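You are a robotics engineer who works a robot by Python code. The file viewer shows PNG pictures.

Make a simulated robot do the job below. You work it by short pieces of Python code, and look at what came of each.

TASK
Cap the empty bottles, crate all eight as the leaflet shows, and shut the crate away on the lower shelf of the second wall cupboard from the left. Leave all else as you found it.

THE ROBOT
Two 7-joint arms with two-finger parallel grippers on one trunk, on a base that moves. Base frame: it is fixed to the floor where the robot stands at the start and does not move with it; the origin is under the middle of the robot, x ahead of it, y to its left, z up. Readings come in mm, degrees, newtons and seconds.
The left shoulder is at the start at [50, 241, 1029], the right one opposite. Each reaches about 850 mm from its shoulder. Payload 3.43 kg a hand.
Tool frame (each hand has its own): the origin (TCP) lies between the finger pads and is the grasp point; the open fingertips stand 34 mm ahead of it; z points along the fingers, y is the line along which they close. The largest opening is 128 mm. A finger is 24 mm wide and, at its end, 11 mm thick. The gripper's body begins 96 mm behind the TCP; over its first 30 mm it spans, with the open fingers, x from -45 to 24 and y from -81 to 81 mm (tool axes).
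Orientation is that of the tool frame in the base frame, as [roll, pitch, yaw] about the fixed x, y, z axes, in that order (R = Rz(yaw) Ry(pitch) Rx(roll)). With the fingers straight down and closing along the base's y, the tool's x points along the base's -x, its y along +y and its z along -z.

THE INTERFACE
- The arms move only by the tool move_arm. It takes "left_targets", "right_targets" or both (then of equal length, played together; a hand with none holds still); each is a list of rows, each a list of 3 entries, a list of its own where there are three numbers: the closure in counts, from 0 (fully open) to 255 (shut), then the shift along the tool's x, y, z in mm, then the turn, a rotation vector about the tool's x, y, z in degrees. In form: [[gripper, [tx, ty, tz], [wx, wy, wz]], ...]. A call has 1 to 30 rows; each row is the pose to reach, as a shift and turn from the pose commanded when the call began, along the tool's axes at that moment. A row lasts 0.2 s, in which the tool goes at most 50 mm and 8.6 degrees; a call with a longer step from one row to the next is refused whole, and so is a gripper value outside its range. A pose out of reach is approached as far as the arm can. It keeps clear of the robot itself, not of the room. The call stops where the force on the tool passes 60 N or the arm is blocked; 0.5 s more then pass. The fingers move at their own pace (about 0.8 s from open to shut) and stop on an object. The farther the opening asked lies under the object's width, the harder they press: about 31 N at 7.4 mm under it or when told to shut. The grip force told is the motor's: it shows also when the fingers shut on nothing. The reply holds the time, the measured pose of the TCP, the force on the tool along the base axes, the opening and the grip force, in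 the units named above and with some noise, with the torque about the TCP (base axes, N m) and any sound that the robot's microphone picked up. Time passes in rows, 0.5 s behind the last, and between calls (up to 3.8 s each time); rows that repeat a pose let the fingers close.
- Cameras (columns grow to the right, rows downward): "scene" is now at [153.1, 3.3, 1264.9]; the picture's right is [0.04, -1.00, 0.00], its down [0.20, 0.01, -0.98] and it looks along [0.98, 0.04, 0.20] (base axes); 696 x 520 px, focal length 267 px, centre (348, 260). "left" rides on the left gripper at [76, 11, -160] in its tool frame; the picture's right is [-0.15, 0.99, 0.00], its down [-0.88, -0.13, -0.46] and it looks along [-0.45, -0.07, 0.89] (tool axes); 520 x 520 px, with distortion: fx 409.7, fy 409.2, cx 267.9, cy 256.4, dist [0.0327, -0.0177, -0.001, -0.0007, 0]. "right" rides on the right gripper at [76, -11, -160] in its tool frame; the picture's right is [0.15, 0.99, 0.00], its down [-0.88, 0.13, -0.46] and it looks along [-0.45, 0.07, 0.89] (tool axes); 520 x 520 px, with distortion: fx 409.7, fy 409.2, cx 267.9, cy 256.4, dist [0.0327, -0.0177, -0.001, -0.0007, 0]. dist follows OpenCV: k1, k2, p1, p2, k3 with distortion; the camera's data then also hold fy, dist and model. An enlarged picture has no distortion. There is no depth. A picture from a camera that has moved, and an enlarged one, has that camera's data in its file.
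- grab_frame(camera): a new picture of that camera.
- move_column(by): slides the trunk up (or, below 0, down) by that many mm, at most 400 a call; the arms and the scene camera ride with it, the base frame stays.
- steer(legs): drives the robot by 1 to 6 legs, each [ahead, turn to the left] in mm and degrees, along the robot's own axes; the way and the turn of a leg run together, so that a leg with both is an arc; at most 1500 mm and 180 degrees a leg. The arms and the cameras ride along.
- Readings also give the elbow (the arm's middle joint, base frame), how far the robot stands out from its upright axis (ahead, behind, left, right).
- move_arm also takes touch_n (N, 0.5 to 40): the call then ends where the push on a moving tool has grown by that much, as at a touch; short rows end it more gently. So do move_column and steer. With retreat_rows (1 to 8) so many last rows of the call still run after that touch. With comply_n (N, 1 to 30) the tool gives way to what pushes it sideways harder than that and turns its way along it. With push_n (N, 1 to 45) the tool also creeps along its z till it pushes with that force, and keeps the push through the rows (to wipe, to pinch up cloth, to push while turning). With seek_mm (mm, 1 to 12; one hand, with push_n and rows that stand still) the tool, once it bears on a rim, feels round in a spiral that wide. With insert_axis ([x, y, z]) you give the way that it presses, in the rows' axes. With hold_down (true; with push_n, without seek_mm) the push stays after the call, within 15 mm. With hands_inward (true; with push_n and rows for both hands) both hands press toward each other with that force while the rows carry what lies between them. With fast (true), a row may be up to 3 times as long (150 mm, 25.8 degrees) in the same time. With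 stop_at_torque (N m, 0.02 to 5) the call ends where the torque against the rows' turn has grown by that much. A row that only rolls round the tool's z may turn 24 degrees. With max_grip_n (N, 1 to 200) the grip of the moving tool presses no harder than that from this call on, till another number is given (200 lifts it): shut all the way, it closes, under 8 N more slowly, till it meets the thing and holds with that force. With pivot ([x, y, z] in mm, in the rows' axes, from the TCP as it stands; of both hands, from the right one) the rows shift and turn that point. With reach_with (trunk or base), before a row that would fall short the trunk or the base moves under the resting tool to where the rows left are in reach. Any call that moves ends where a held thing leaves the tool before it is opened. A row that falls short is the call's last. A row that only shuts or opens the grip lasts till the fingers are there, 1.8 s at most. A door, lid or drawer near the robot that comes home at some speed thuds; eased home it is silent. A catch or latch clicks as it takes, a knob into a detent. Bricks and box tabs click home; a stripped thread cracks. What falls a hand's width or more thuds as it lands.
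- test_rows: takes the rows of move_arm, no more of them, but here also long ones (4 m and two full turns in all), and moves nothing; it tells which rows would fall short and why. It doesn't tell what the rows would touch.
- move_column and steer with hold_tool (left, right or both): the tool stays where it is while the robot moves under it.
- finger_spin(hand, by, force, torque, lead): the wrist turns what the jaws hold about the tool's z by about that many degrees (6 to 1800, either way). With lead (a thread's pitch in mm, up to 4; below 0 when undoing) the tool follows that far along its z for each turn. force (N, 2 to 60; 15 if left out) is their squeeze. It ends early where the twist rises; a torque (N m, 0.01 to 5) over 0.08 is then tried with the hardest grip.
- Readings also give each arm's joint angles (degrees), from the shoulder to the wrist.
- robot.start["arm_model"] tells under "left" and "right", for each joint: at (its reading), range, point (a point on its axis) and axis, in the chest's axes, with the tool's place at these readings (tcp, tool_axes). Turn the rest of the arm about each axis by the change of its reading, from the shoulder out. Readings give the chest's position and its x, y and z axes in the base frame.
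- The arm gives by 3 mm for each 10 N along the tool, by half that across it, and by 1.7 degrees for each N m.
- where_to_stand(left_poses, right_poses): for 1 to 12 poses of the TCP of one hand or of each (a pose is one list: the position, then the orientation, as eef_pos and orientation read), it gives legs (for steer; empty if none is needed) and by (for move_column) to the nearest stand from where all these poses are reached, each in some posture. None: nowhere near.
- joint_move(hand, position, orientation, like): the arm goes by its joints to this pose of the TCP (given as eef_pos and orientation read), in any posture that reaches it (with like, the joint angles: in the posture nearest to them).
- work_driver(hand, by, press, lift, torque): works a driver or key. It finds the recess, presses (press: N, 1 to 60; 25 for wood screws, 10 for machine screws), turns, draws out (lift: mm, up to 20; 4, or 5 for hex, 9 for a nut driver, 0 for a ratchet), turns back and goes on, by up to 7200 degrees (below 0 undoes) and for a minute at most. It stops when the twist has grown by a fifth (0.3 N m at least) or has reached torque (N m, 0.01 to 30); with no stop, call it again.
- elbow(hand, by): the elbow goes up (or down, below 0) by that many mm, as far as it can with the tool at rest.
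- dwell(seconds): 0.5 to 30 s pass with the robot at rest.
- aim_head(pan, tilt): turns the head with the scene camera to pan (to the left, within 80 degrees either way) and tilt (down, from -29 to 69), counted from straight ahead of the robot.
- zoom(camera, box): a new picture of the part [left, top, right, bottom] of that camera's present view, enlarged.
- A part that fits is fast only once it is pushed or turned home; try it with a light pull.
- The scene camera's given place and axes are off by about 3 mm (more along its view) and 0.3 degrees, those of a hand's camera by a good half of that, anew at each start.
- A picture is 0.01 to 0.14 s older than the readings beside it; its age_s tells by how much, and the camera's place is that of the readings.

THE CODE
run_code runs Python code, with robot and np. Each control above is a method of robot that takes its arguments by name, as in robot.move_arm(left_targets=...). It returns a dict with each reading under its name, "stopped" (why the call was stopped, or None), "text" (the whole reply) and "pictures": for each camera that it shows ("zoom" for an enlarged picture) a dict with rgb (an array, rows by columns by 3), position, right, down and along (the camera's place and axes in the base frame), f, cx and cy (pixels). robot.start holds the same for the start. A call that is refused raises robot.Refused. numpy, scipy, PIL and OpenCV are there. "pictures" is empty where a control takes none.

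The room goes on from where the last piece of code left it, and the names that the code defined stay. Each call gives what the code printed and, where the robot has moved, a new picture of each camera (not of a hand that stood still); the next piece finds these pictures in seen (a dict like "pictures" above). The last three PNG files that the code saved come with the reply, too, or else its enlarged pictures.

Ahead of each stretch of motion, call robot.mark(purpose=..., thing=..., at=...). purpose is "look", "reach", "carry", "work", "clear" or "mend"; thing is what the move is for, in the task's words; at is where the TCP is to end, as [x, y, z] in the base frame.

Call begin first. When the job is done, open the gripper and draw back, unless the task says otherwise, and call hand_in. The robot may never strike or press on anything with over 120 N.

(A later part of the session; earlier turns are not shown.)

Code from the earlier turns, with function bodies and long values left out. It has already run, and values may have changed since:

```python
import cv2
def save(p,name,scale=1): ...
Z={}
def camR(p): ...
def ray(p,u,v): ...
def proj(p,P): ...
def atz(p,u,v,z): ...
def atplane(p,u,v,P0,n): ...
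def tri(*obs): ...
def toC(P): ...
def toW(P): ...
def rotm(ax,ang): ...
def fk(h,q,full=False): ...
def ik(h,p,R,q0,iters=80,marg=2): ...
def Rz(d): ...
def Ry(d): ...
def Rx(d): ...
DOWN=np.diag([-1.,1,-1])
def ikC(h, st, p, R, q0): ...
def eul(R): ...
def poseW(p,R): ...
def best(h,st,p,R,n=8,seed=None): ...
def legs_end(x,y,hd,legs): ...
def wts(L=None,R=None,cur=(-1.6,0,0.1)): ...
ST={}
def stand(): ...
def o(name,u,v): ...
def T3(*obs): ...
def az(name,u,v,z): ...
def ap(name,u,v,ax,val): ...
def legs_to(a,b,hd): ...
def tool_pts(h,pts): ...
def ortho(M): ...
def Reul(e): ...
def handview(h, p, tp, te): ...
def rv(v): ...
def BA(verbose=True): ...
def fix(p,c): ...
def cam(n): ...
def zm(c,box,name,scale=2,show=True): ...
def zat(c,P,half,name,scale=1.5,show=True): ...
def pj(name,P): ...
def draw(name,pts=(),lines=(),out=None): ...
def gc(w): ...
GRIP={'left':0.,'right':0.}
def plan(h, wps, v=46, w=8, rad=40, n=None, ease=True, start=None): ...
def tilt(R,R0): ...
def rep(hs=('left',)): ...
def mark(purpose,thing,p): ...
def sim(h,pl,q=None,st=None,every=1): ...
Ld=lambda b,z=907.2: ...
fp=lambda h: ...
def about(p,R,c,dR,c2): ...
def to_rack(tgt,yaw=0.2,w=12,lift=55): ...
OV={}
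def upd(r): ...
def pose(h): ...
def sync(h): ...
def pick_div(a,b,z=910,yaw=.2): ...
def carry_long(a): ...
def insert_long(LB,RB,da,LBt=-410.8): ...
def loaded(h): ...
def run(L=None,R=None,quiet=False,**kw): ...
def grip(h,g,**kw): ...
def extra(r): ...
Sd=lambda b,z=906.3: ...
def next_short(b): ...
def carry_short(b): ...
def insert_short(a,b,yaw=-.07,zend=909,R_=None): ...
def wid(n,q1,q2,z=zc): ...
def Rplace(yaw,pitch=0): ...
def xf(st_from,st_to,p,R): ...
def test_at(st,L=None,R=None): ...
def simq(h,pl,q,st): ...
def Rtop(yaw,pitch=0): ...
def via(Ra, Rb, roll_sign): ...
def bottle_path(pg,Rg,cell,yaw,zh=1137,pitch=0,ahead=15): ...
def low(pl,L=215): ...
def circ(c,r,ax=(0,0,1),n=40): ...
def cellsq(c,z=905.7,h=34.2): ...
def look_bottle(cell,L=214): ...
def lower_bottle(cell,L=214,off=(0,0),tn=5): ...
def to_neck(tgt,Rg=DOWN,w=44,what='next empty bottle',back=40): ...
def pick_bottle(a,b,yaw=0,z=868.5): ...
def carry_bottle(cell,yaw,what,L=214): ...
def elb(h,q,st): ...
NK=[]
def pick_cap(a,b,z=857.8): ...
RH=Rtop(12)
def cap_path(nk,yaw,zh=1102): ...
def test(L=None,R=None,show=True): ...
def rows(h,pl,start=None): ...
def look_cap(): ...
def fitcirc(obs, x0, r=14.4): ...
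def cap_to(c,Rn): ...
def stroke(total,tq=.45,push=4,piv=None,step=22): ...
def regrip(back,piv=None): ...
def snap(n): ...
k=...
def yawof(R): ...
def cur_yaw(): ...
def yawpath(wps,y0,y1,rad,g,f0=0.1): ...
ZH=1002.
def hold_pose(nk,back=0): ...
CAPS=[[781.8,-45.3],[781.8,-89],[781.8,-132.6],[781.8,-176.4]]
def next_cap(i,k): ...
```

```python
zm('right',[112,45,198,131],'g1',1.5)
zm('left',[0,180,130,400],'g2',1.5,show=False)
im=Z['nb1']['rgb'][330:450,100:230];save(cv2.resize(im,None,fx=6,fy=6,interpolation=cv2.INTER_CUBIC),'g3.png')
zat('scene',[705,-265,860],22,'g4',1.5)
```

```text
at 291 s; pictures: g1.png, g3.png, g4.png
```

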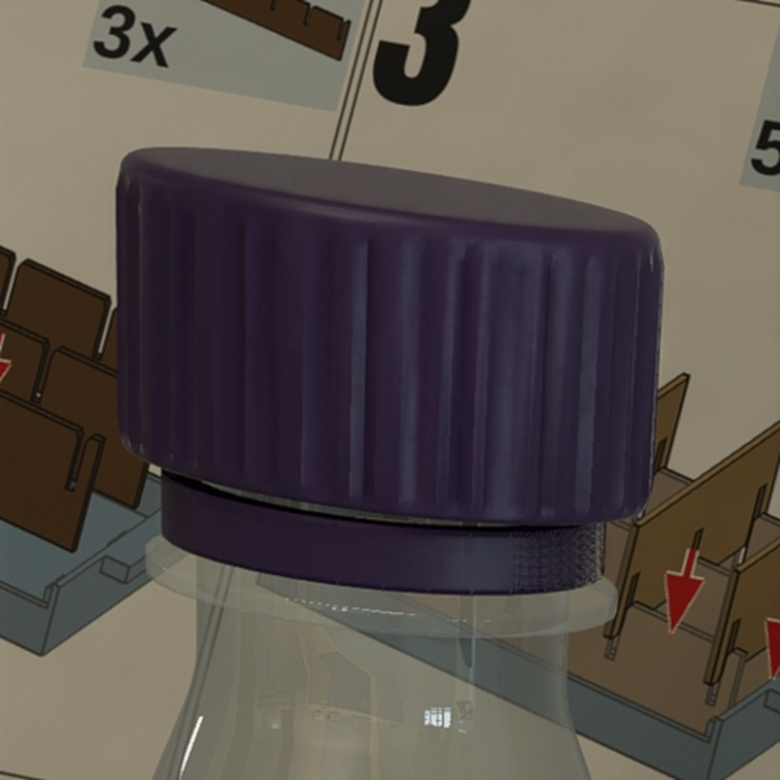

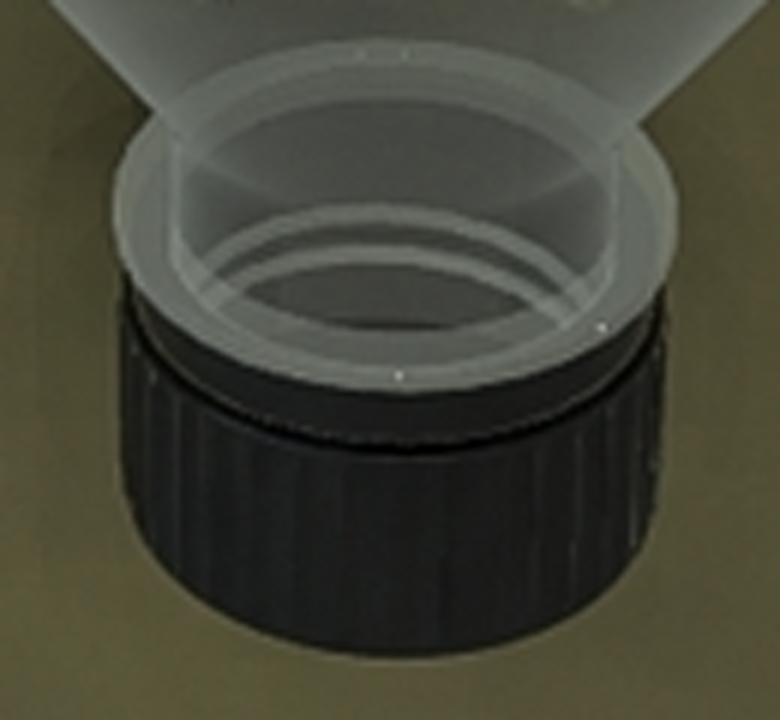

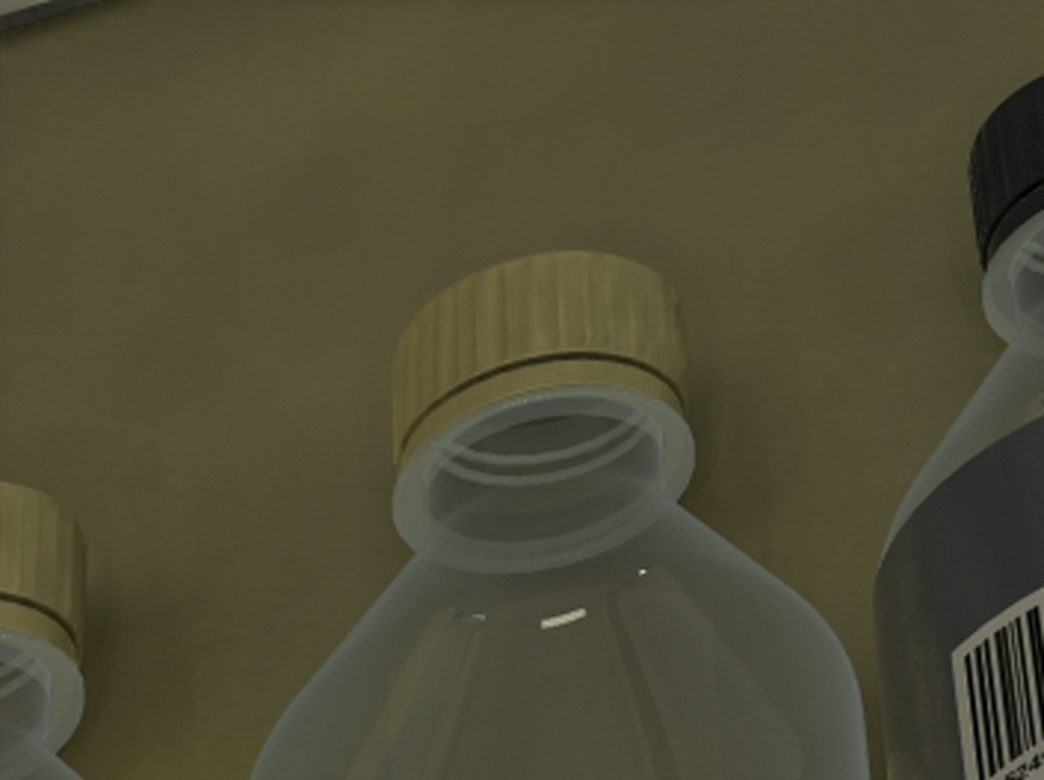

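```python
def bottle_lines(c,zf=1034.2): return [circ([c[0],c[1],zf-d],r_) for d,r_ in [(-2,14.4),(15,16),(35,24.6),(55,31.3),(75,32.3),(110,32.3)]]
zm('scene',[258,262,372,375],'d1',2,show=False);draw('d1',[],bottle_lines([621,-462])+bottle_lines(NK[1]),'d1o');save(Z['d1'],'d1.png',2)
zm('right',[70,40,350,320],'d2',2,show=False);draw('d2',[],bottle_lines([621,-462])+bottle_lines(NK[1]))
```

```text
at 291 s; pictures: d1o.png, d1.png, d2.png
```

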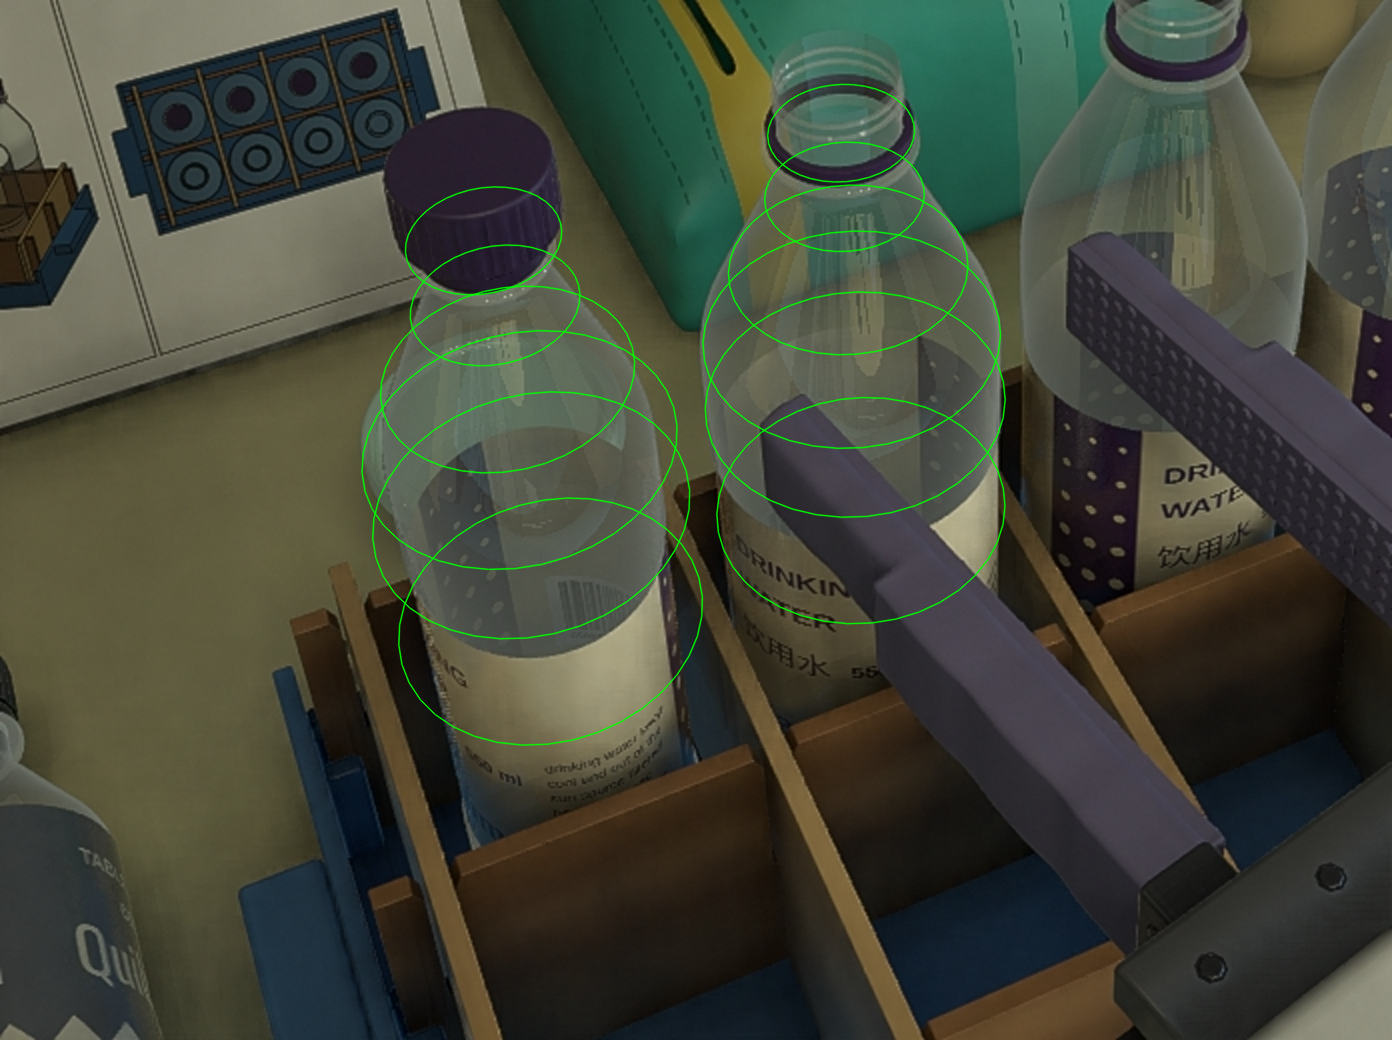

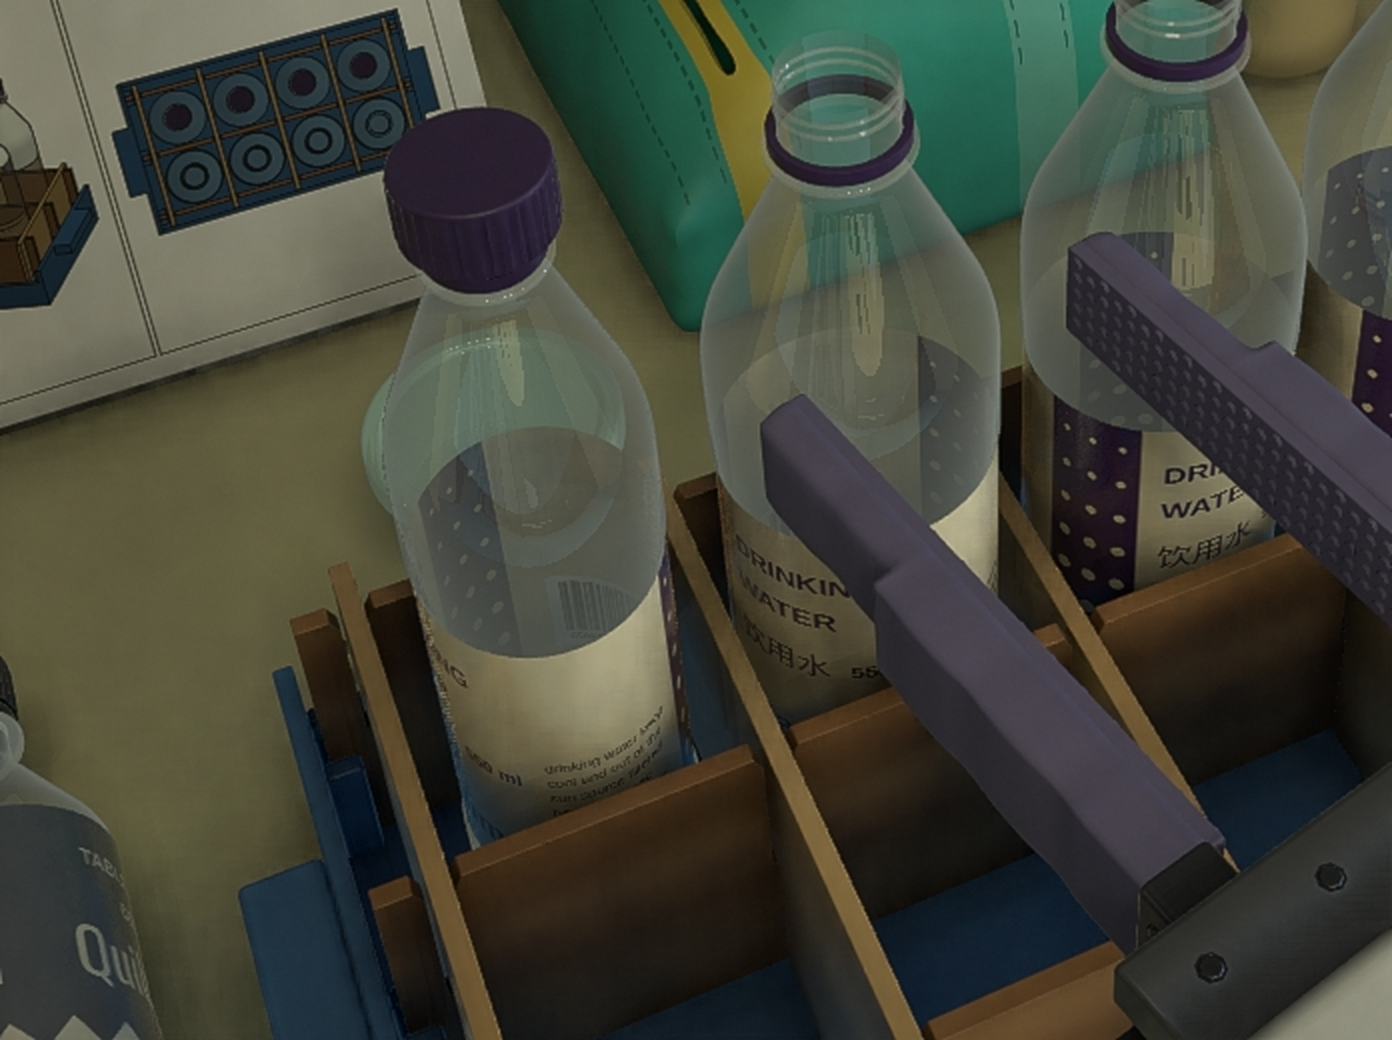

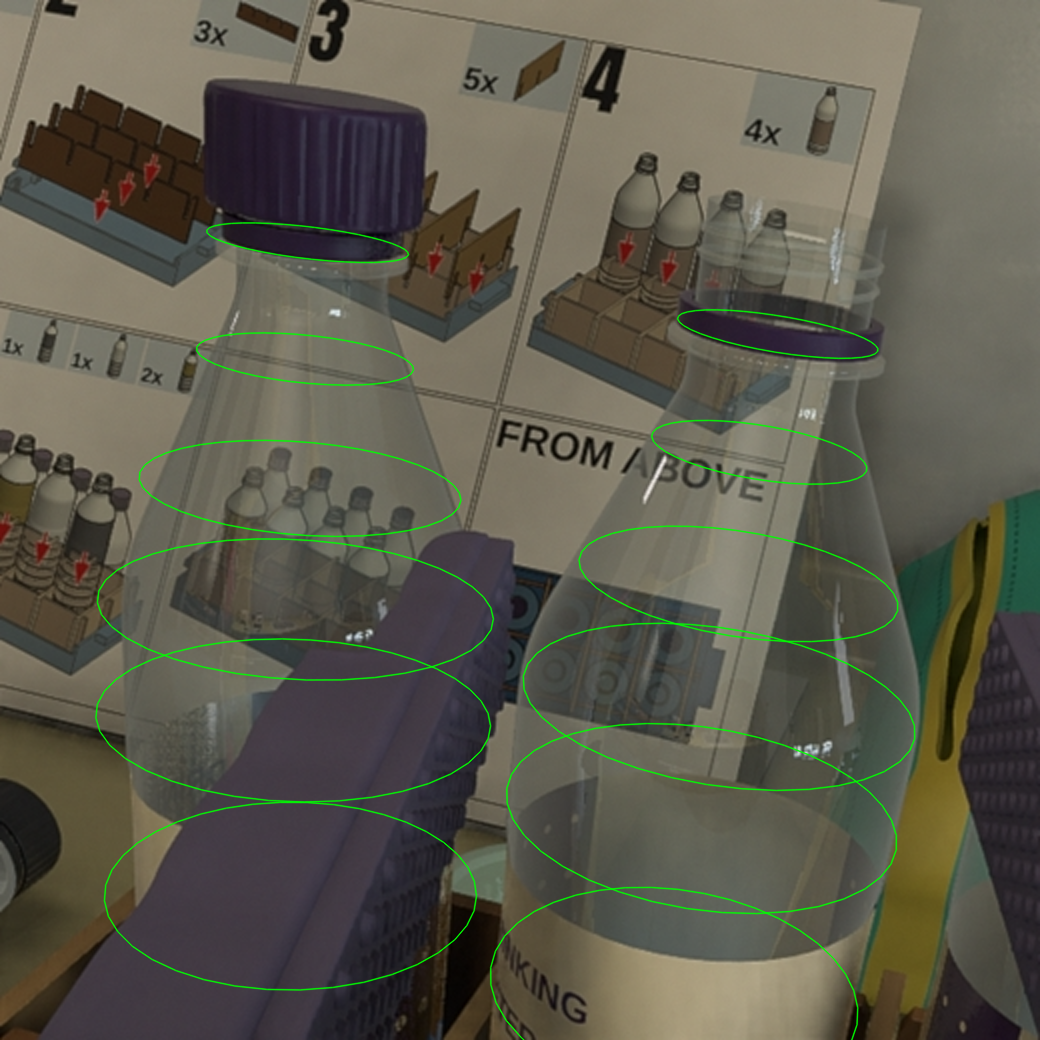

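```python
print(az('h1',363,321,835.8),az('h1',322,82,835.8))
RC2=Rz(-90)@DOWN
def pick_cap(a,b,z=857.8,Rg=RC2):
    p,R=sync('left')
    r=run(plan('left',[([a,b,p[2]-20],Rg),([a,b,z],Rg)],v=25,rad=5,ease=False),touch_n=4,quiet=True)
    if r['stopped']: p,R=pose('left');run([(p+[0,0,1.5],R,GRIP['left'])])
    grip('left',255);sync('left');zm('left',[190,150,340,300],'hc',1.5)
    p,R=pose('left');draw('hc',[],[circ([p[0],p[1],835.8],15)]);return 26<ST['left_width']<32
mark('reach','second cap',[781.3,-131.2,858]);print(pick_cap(781.3,-131.2))
zm('right',[70,40,350,320],'d2',1.5,show=False);draw('d2',[],bottle_lines([621,-462])+bottle_lines(NK[1]))
```

```text
[ 781.7 -129.5  835.8] [781.5 -86.2 835.8]
left [ 780.8 -131.1  857. ] z [0.0, -0.002, -1.0] x [0.0, 1.0, -0.002] w 29.4 gf 30.7 F [0.3 0.  0.5] T [-0.01, 0.03, -0.03] q [82.5, 97.5, -103.4, 95.2, 89.1, -69.2, -47.2] elb [ 561.3   43.6 1196.8]
True
at 295 s; pictures: scene, left, hc.png, d2.png
```

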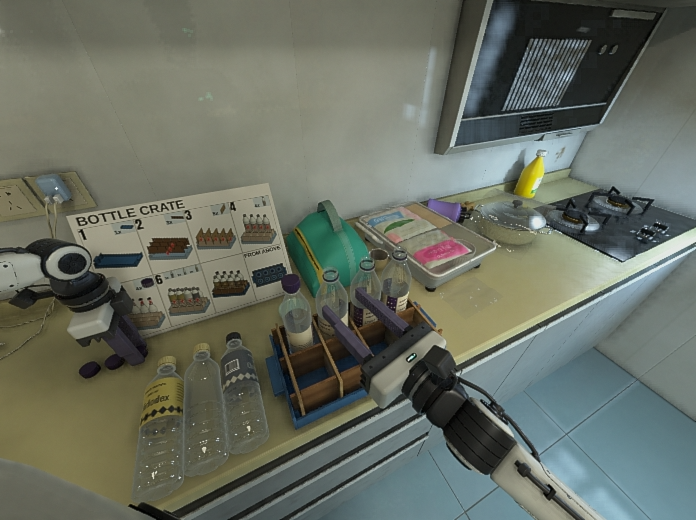

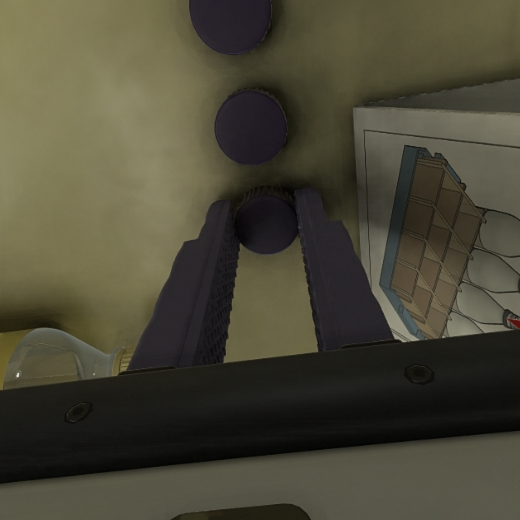

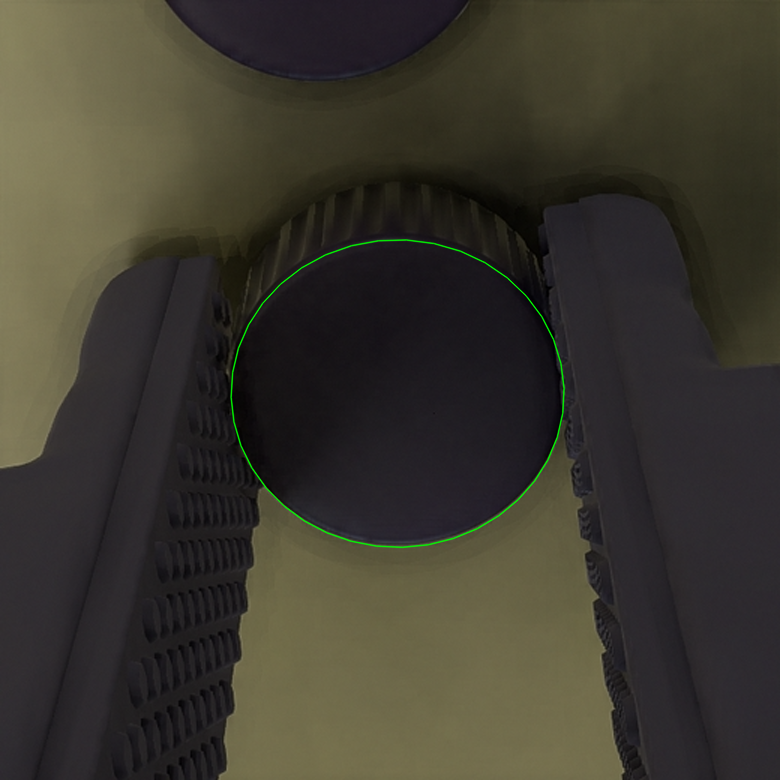

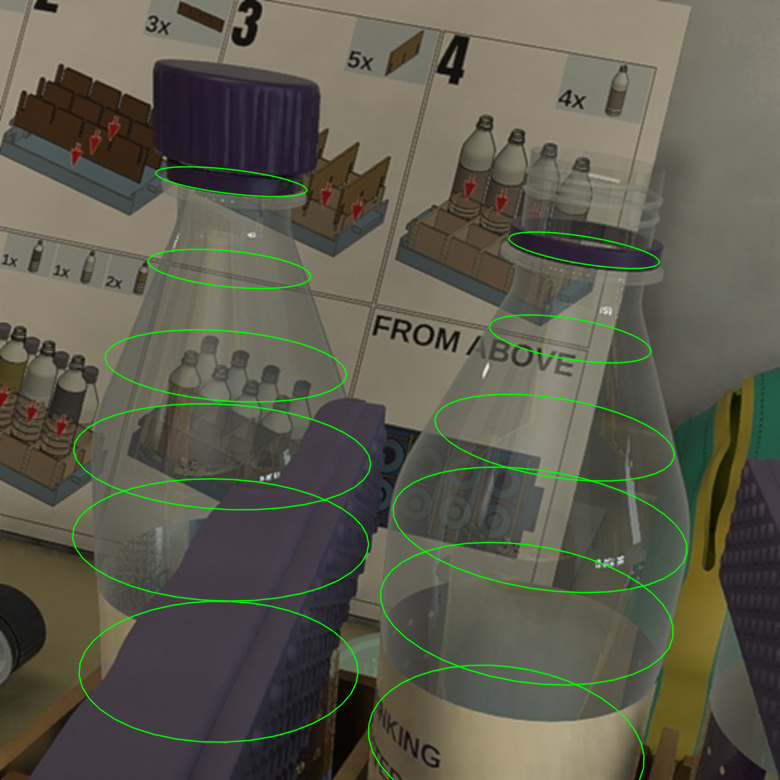

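```python
CO=np.array([0.3,0,35.2]);RH=Rtop(6);ZH=996.5
def hold_pose(nk,back=0): return np.array([nk[0],nk[1],ZH])-(26+back)*RH[:,2]
def carry_cap(k,yaw,zh=1099):
    p,R=pose('left');nk=NK[k];Rn=Rz(yaw)@DOWN;e=np.array([nk[0],nk[1],zh])-Rn@[CO[0],CO[1],0]
    pl=yawpath([p+[0,0,70],[740,max(p[1]-130,-290),1100],[655,nk[1]+70,zh+26],e+[0,0,12],e],-90,yaw,[30,90,40,8],255)
    if not test(pl): return
    mark('carry','cap',e-[0,0,18]);run(pl);return Rn
def hold(k,force,w=63.5):
    sync('right');mark('reach','bottle, to steady it',hold_pose(NK[k]))
    r=run(R=plan('right',[(hold_pose(NK[k],34),RH,gc(w)),(hold_pose(NK[k]),RH)],v=12,rad=5,ease=False),touch_n=4)
    if not r['stopped']: grip('right',255,max_grip_n=force)
Rn=carry_cap(1,62)
hold(1,8)
look_cap()
zm('right',[130,20,410,300],'d2',1.5,show=False);draw('d2',[],bottle_lines(NK[1]))
```

```text
every row is in reach
left [ 620.6 -532.8 1097.8] z [-0.004, 0.004, -1.0] x [-0.468, -0.884, -0.002] w 29.4 gf 30.7 F [ 0.3 -0.1  0.1] T [-0.01, 0.03, 0.01] q [105.6, 37.6, -88.1, 91.7, 103.1, -101.2, 162.7] elb [ 654.2 -242.9 1273.7]
right [ 596.8 -535.8  997.9] z [0.995, 0.101, -0.007] x [0.007, -0.0, 1.0] w 63.5 gf 0.0 F [ 0.5 -0.2  0.5] T [-0.01, -0.01, 0.02] q [22.3, 9.3, -58.0, 105.6, -10.2, -22.6, -146.8] elb [  81.  -643.5  920.7]
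right [ 596.8 -535.8  997.9] z [0.995, 0.099, -0.005] x [0.005, 0.0, 1.0] w 58.0 gf 6.4 F [-0.2 -1.2  0.7] T [0.0, -0.02, -0.02] q [22.3, 9.3, -58.0, 105.6, -10.2, -22.6, -146.8] elb [  81.  -643.5  920.7]
cap bottom centre [ 620.5 -532.7 1062.4]
at 304 s; pictures: scene, right, left, hR.png, hc.png, d2.png
```

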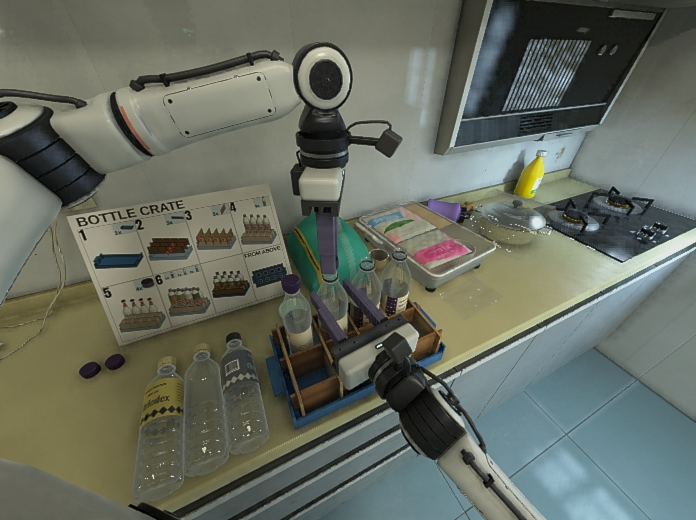

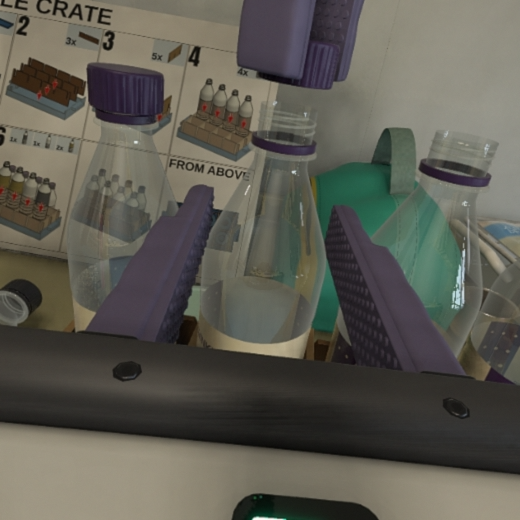

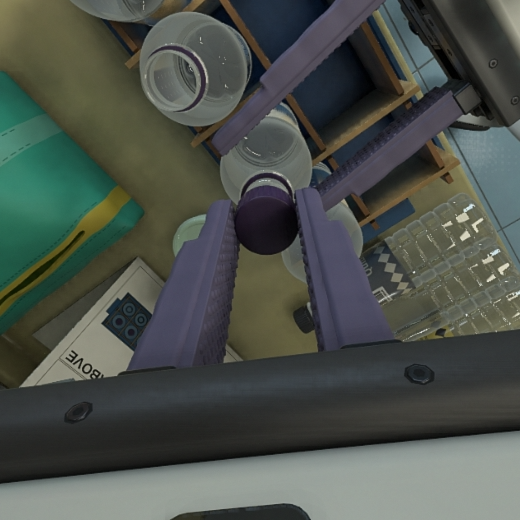

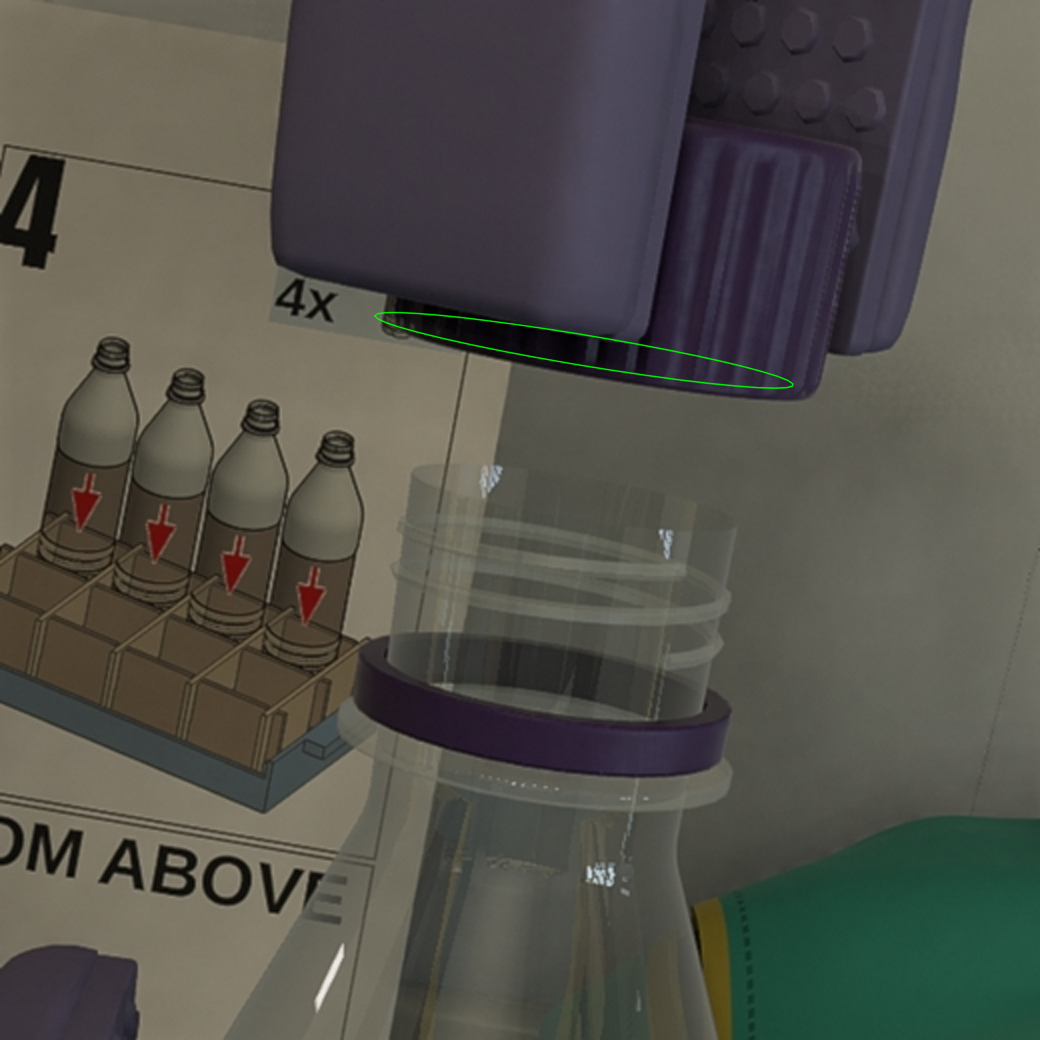

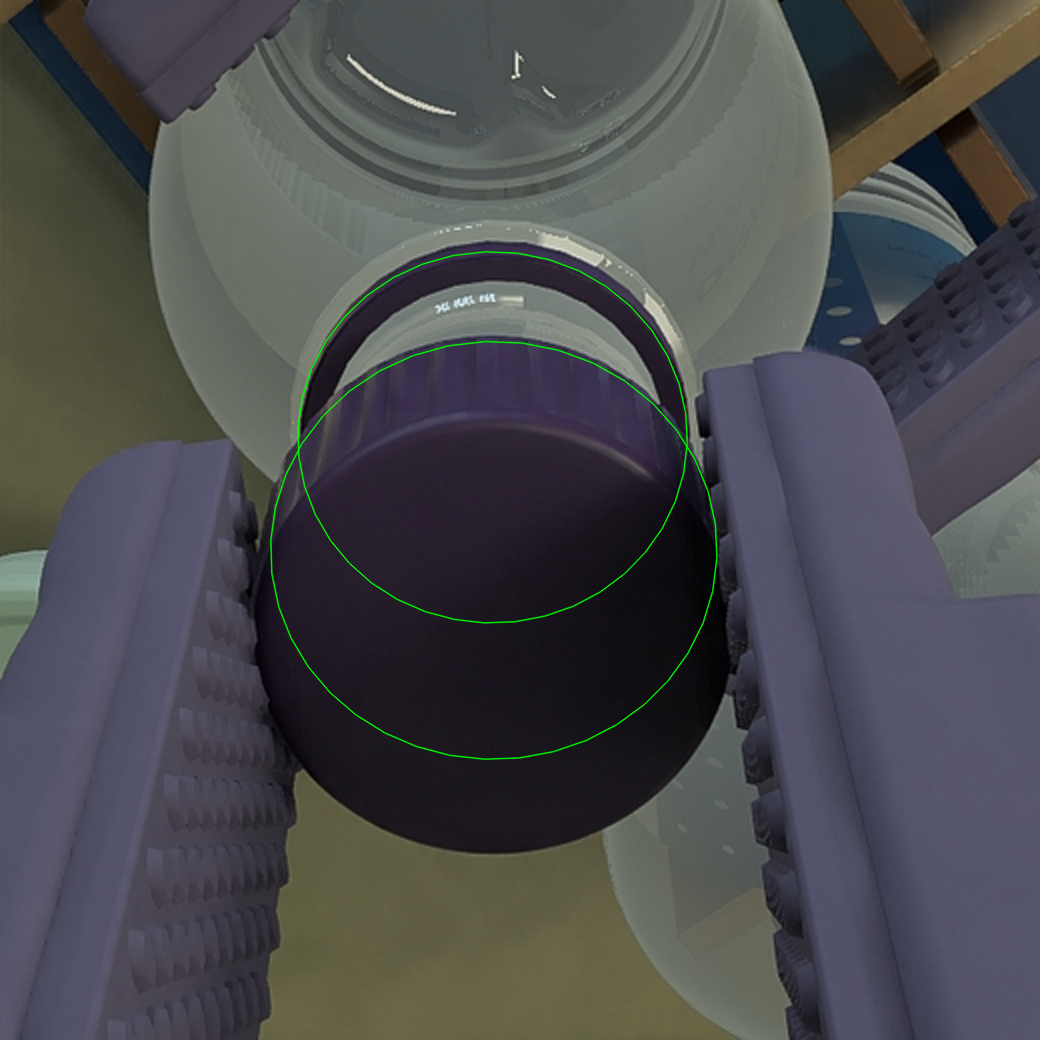

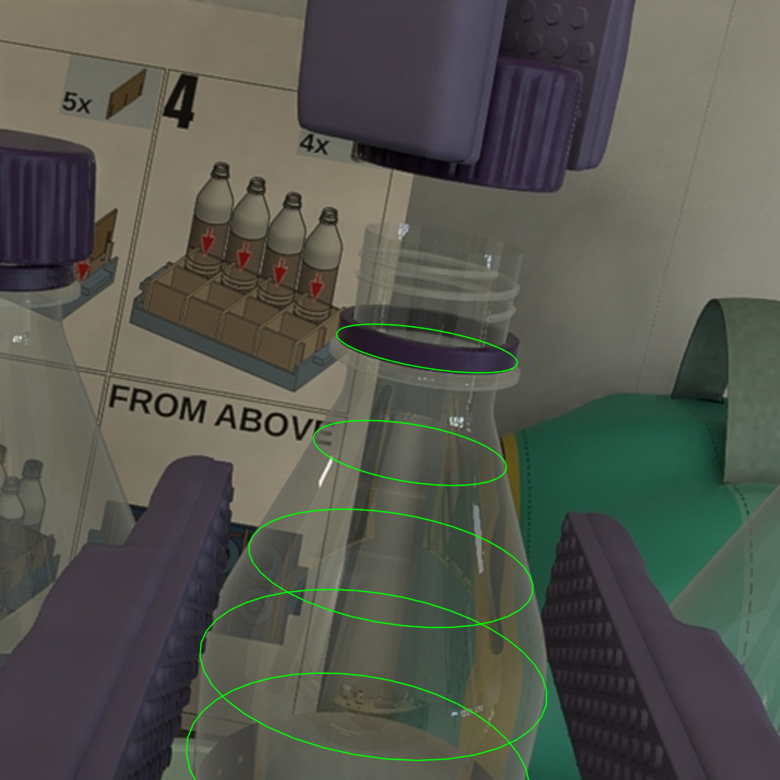

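```python
def set_cap(d,Rn):
    p,R=sync('left');d=np.r_[d,0];drop=(p+R@CO)[2]-1040
    r=run([(p+d-[0,0,z],Rn,255) for z in [3]+list(np.arange(6,drop+1,2.))],touch_n=3)
    p,R=pose('left');z=(p+R@CO)[2];print('cap bottom',round(z,1));return z<1047
if set_cap([0,.4],Rn):
    mark('work','second cap',pose('left')[0]-[0,0,4]);snap('t0')
    r=stroke(322,tq=.2)
    if not r['stopped']:
        regrip(180);r=stroke(70,tq=.15,step=14)
zm('right',[230,80,340,190],'hR',1.5);zat('scene',[620,-534,960],35,'sS',1.5)
```

```text
>> stopped in row 6 (left hand): the force on the tool changed by as much as was asked; the commanded pose now lies on the row's line, as far along as the tool got
left [ 621.8 -533.7 1088.7] z [0.005, 0.001, -1.0] x [-0.471, -0.882, -0.003] w 29.4 gf 31.3 F [0.3 0.8 0. ] T [-0.02, 0.01, -0.01] q [104.8, 38.0, -88.4, 92.7, 102.0, -100.1, 162.9] elb [ 658.5 -241.7 1270.5]
cap bottom 1053.5
at 305 s; pictures: scene, right, left, hR.png, sS.png
```

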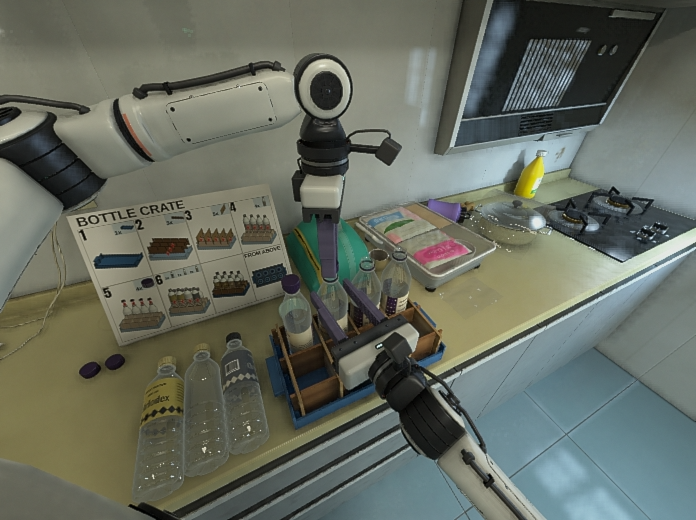

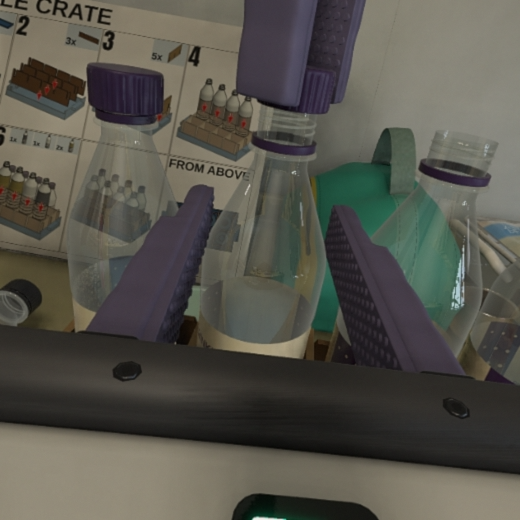

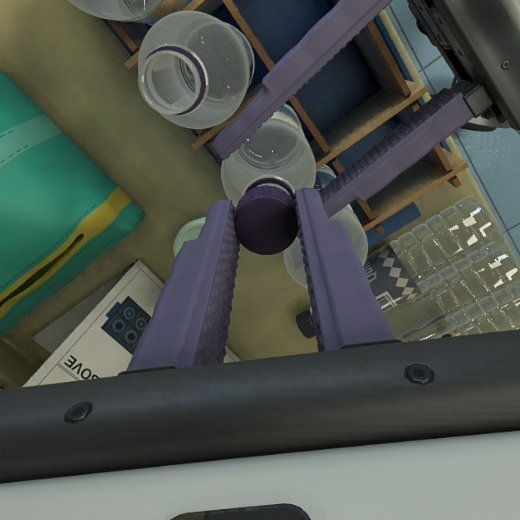

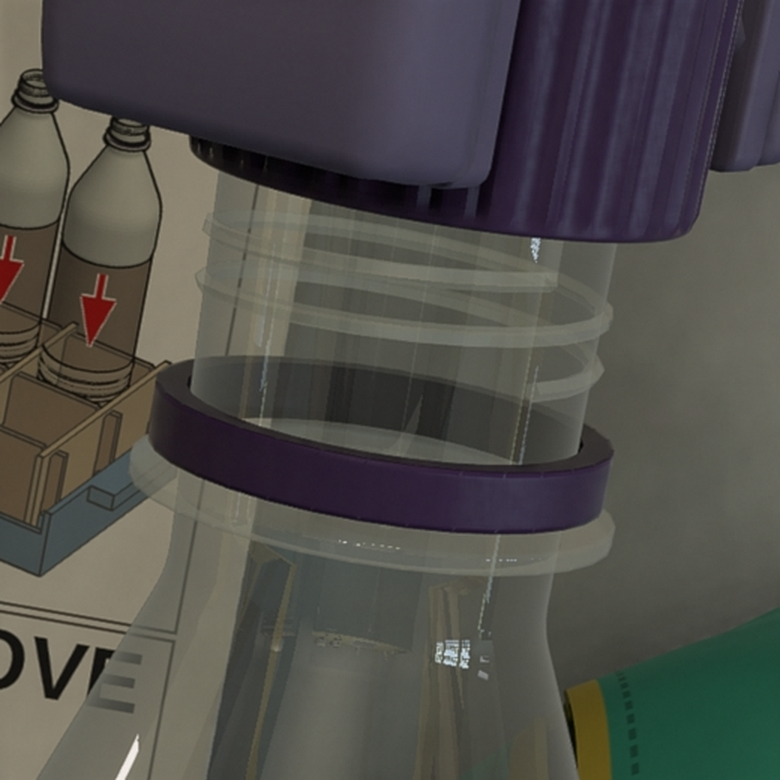

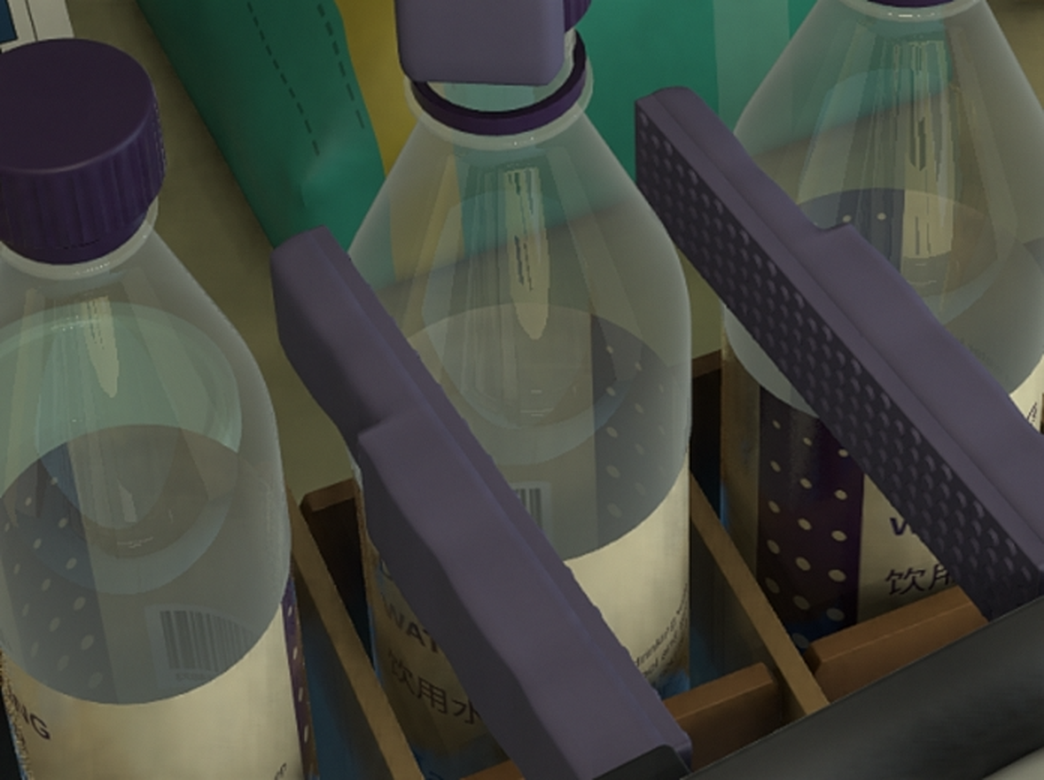

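```python
look_cap()
```

```text
cap bottom centre [ 621.3 -534.  1053.2]
at 305 s; pictures: hR.png, hc.png
```

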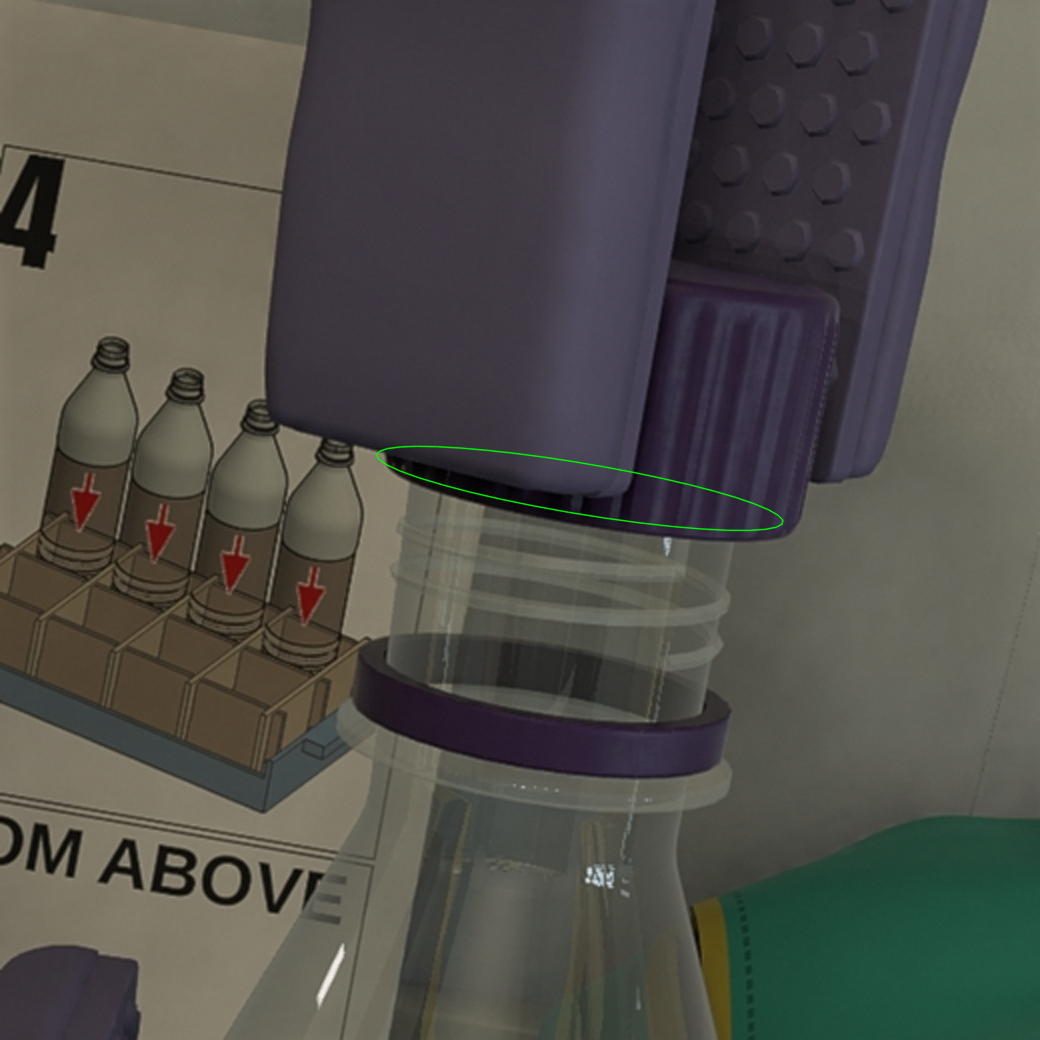

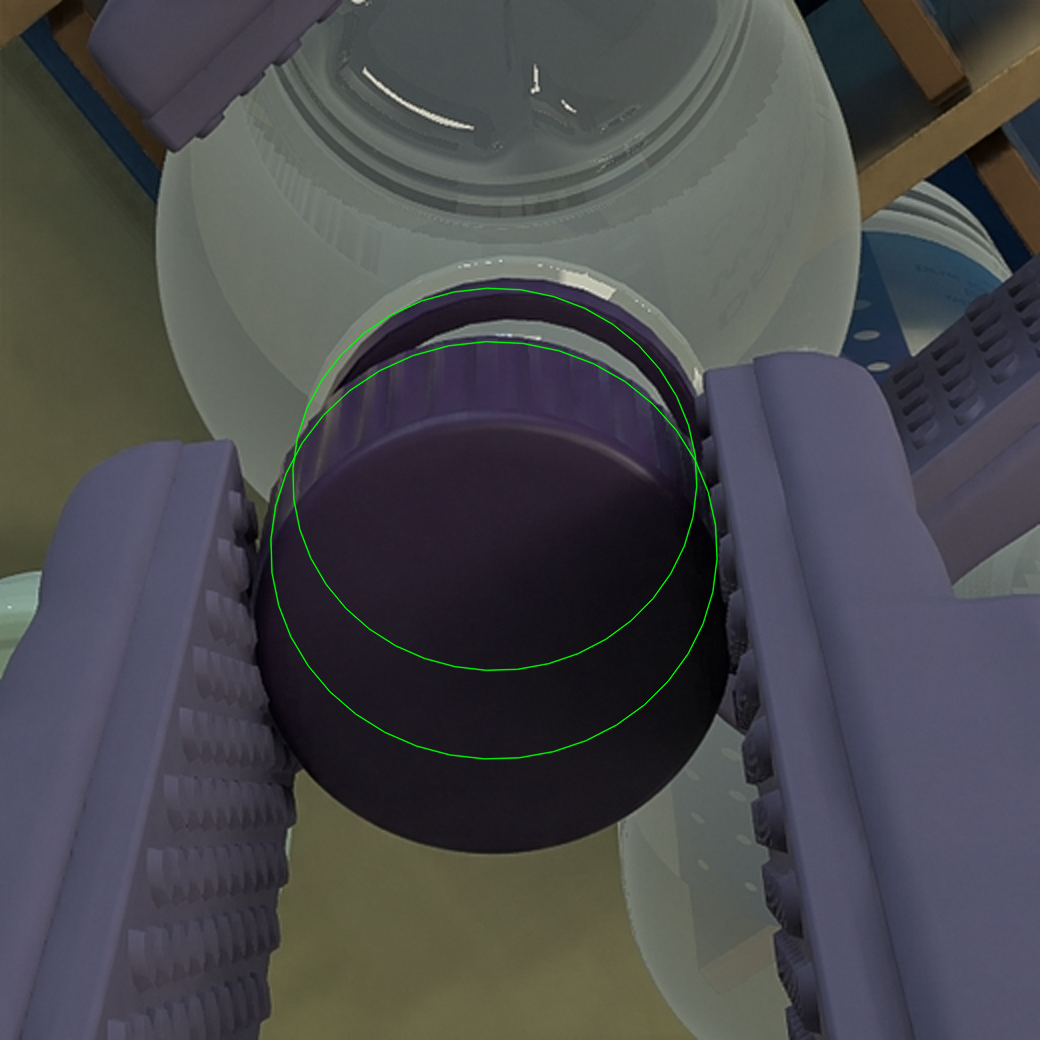

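```python
look_cap();rep(('left','right'))
```

```text
cap bottom centre [ 621.3 -534.  1053.2]
left [ 621.3 -533.8 1088.4] z [0.005, 0.002, -1.0] x [-0.471, -0.882, -0.004] w 29.4 gf 31.3 F [0.3 0.8 0. ] T [-0.02, 0.01, -0.01] q [104.8, 38.0, -88.4, 92.7, 102.0, -100.1, 162.9] elb [ 658.5 -241.7 1270.5]
right [ 596.4 -535.6  997.7] z [0.995, 0.1, -0.006] x [0.006, 0.001, 1.0] w 57.7 gf 5.6 F [ 0.1 -0.4 -0.1] T [-0.02, -0.02, 0.01] q [22.3, 9.3, -58.0, 105.6, -10.2, -22.6, -146.8] elb [  81.  -643.5  920.7]
at 305 s; pictures: hR.png, hc.png
```

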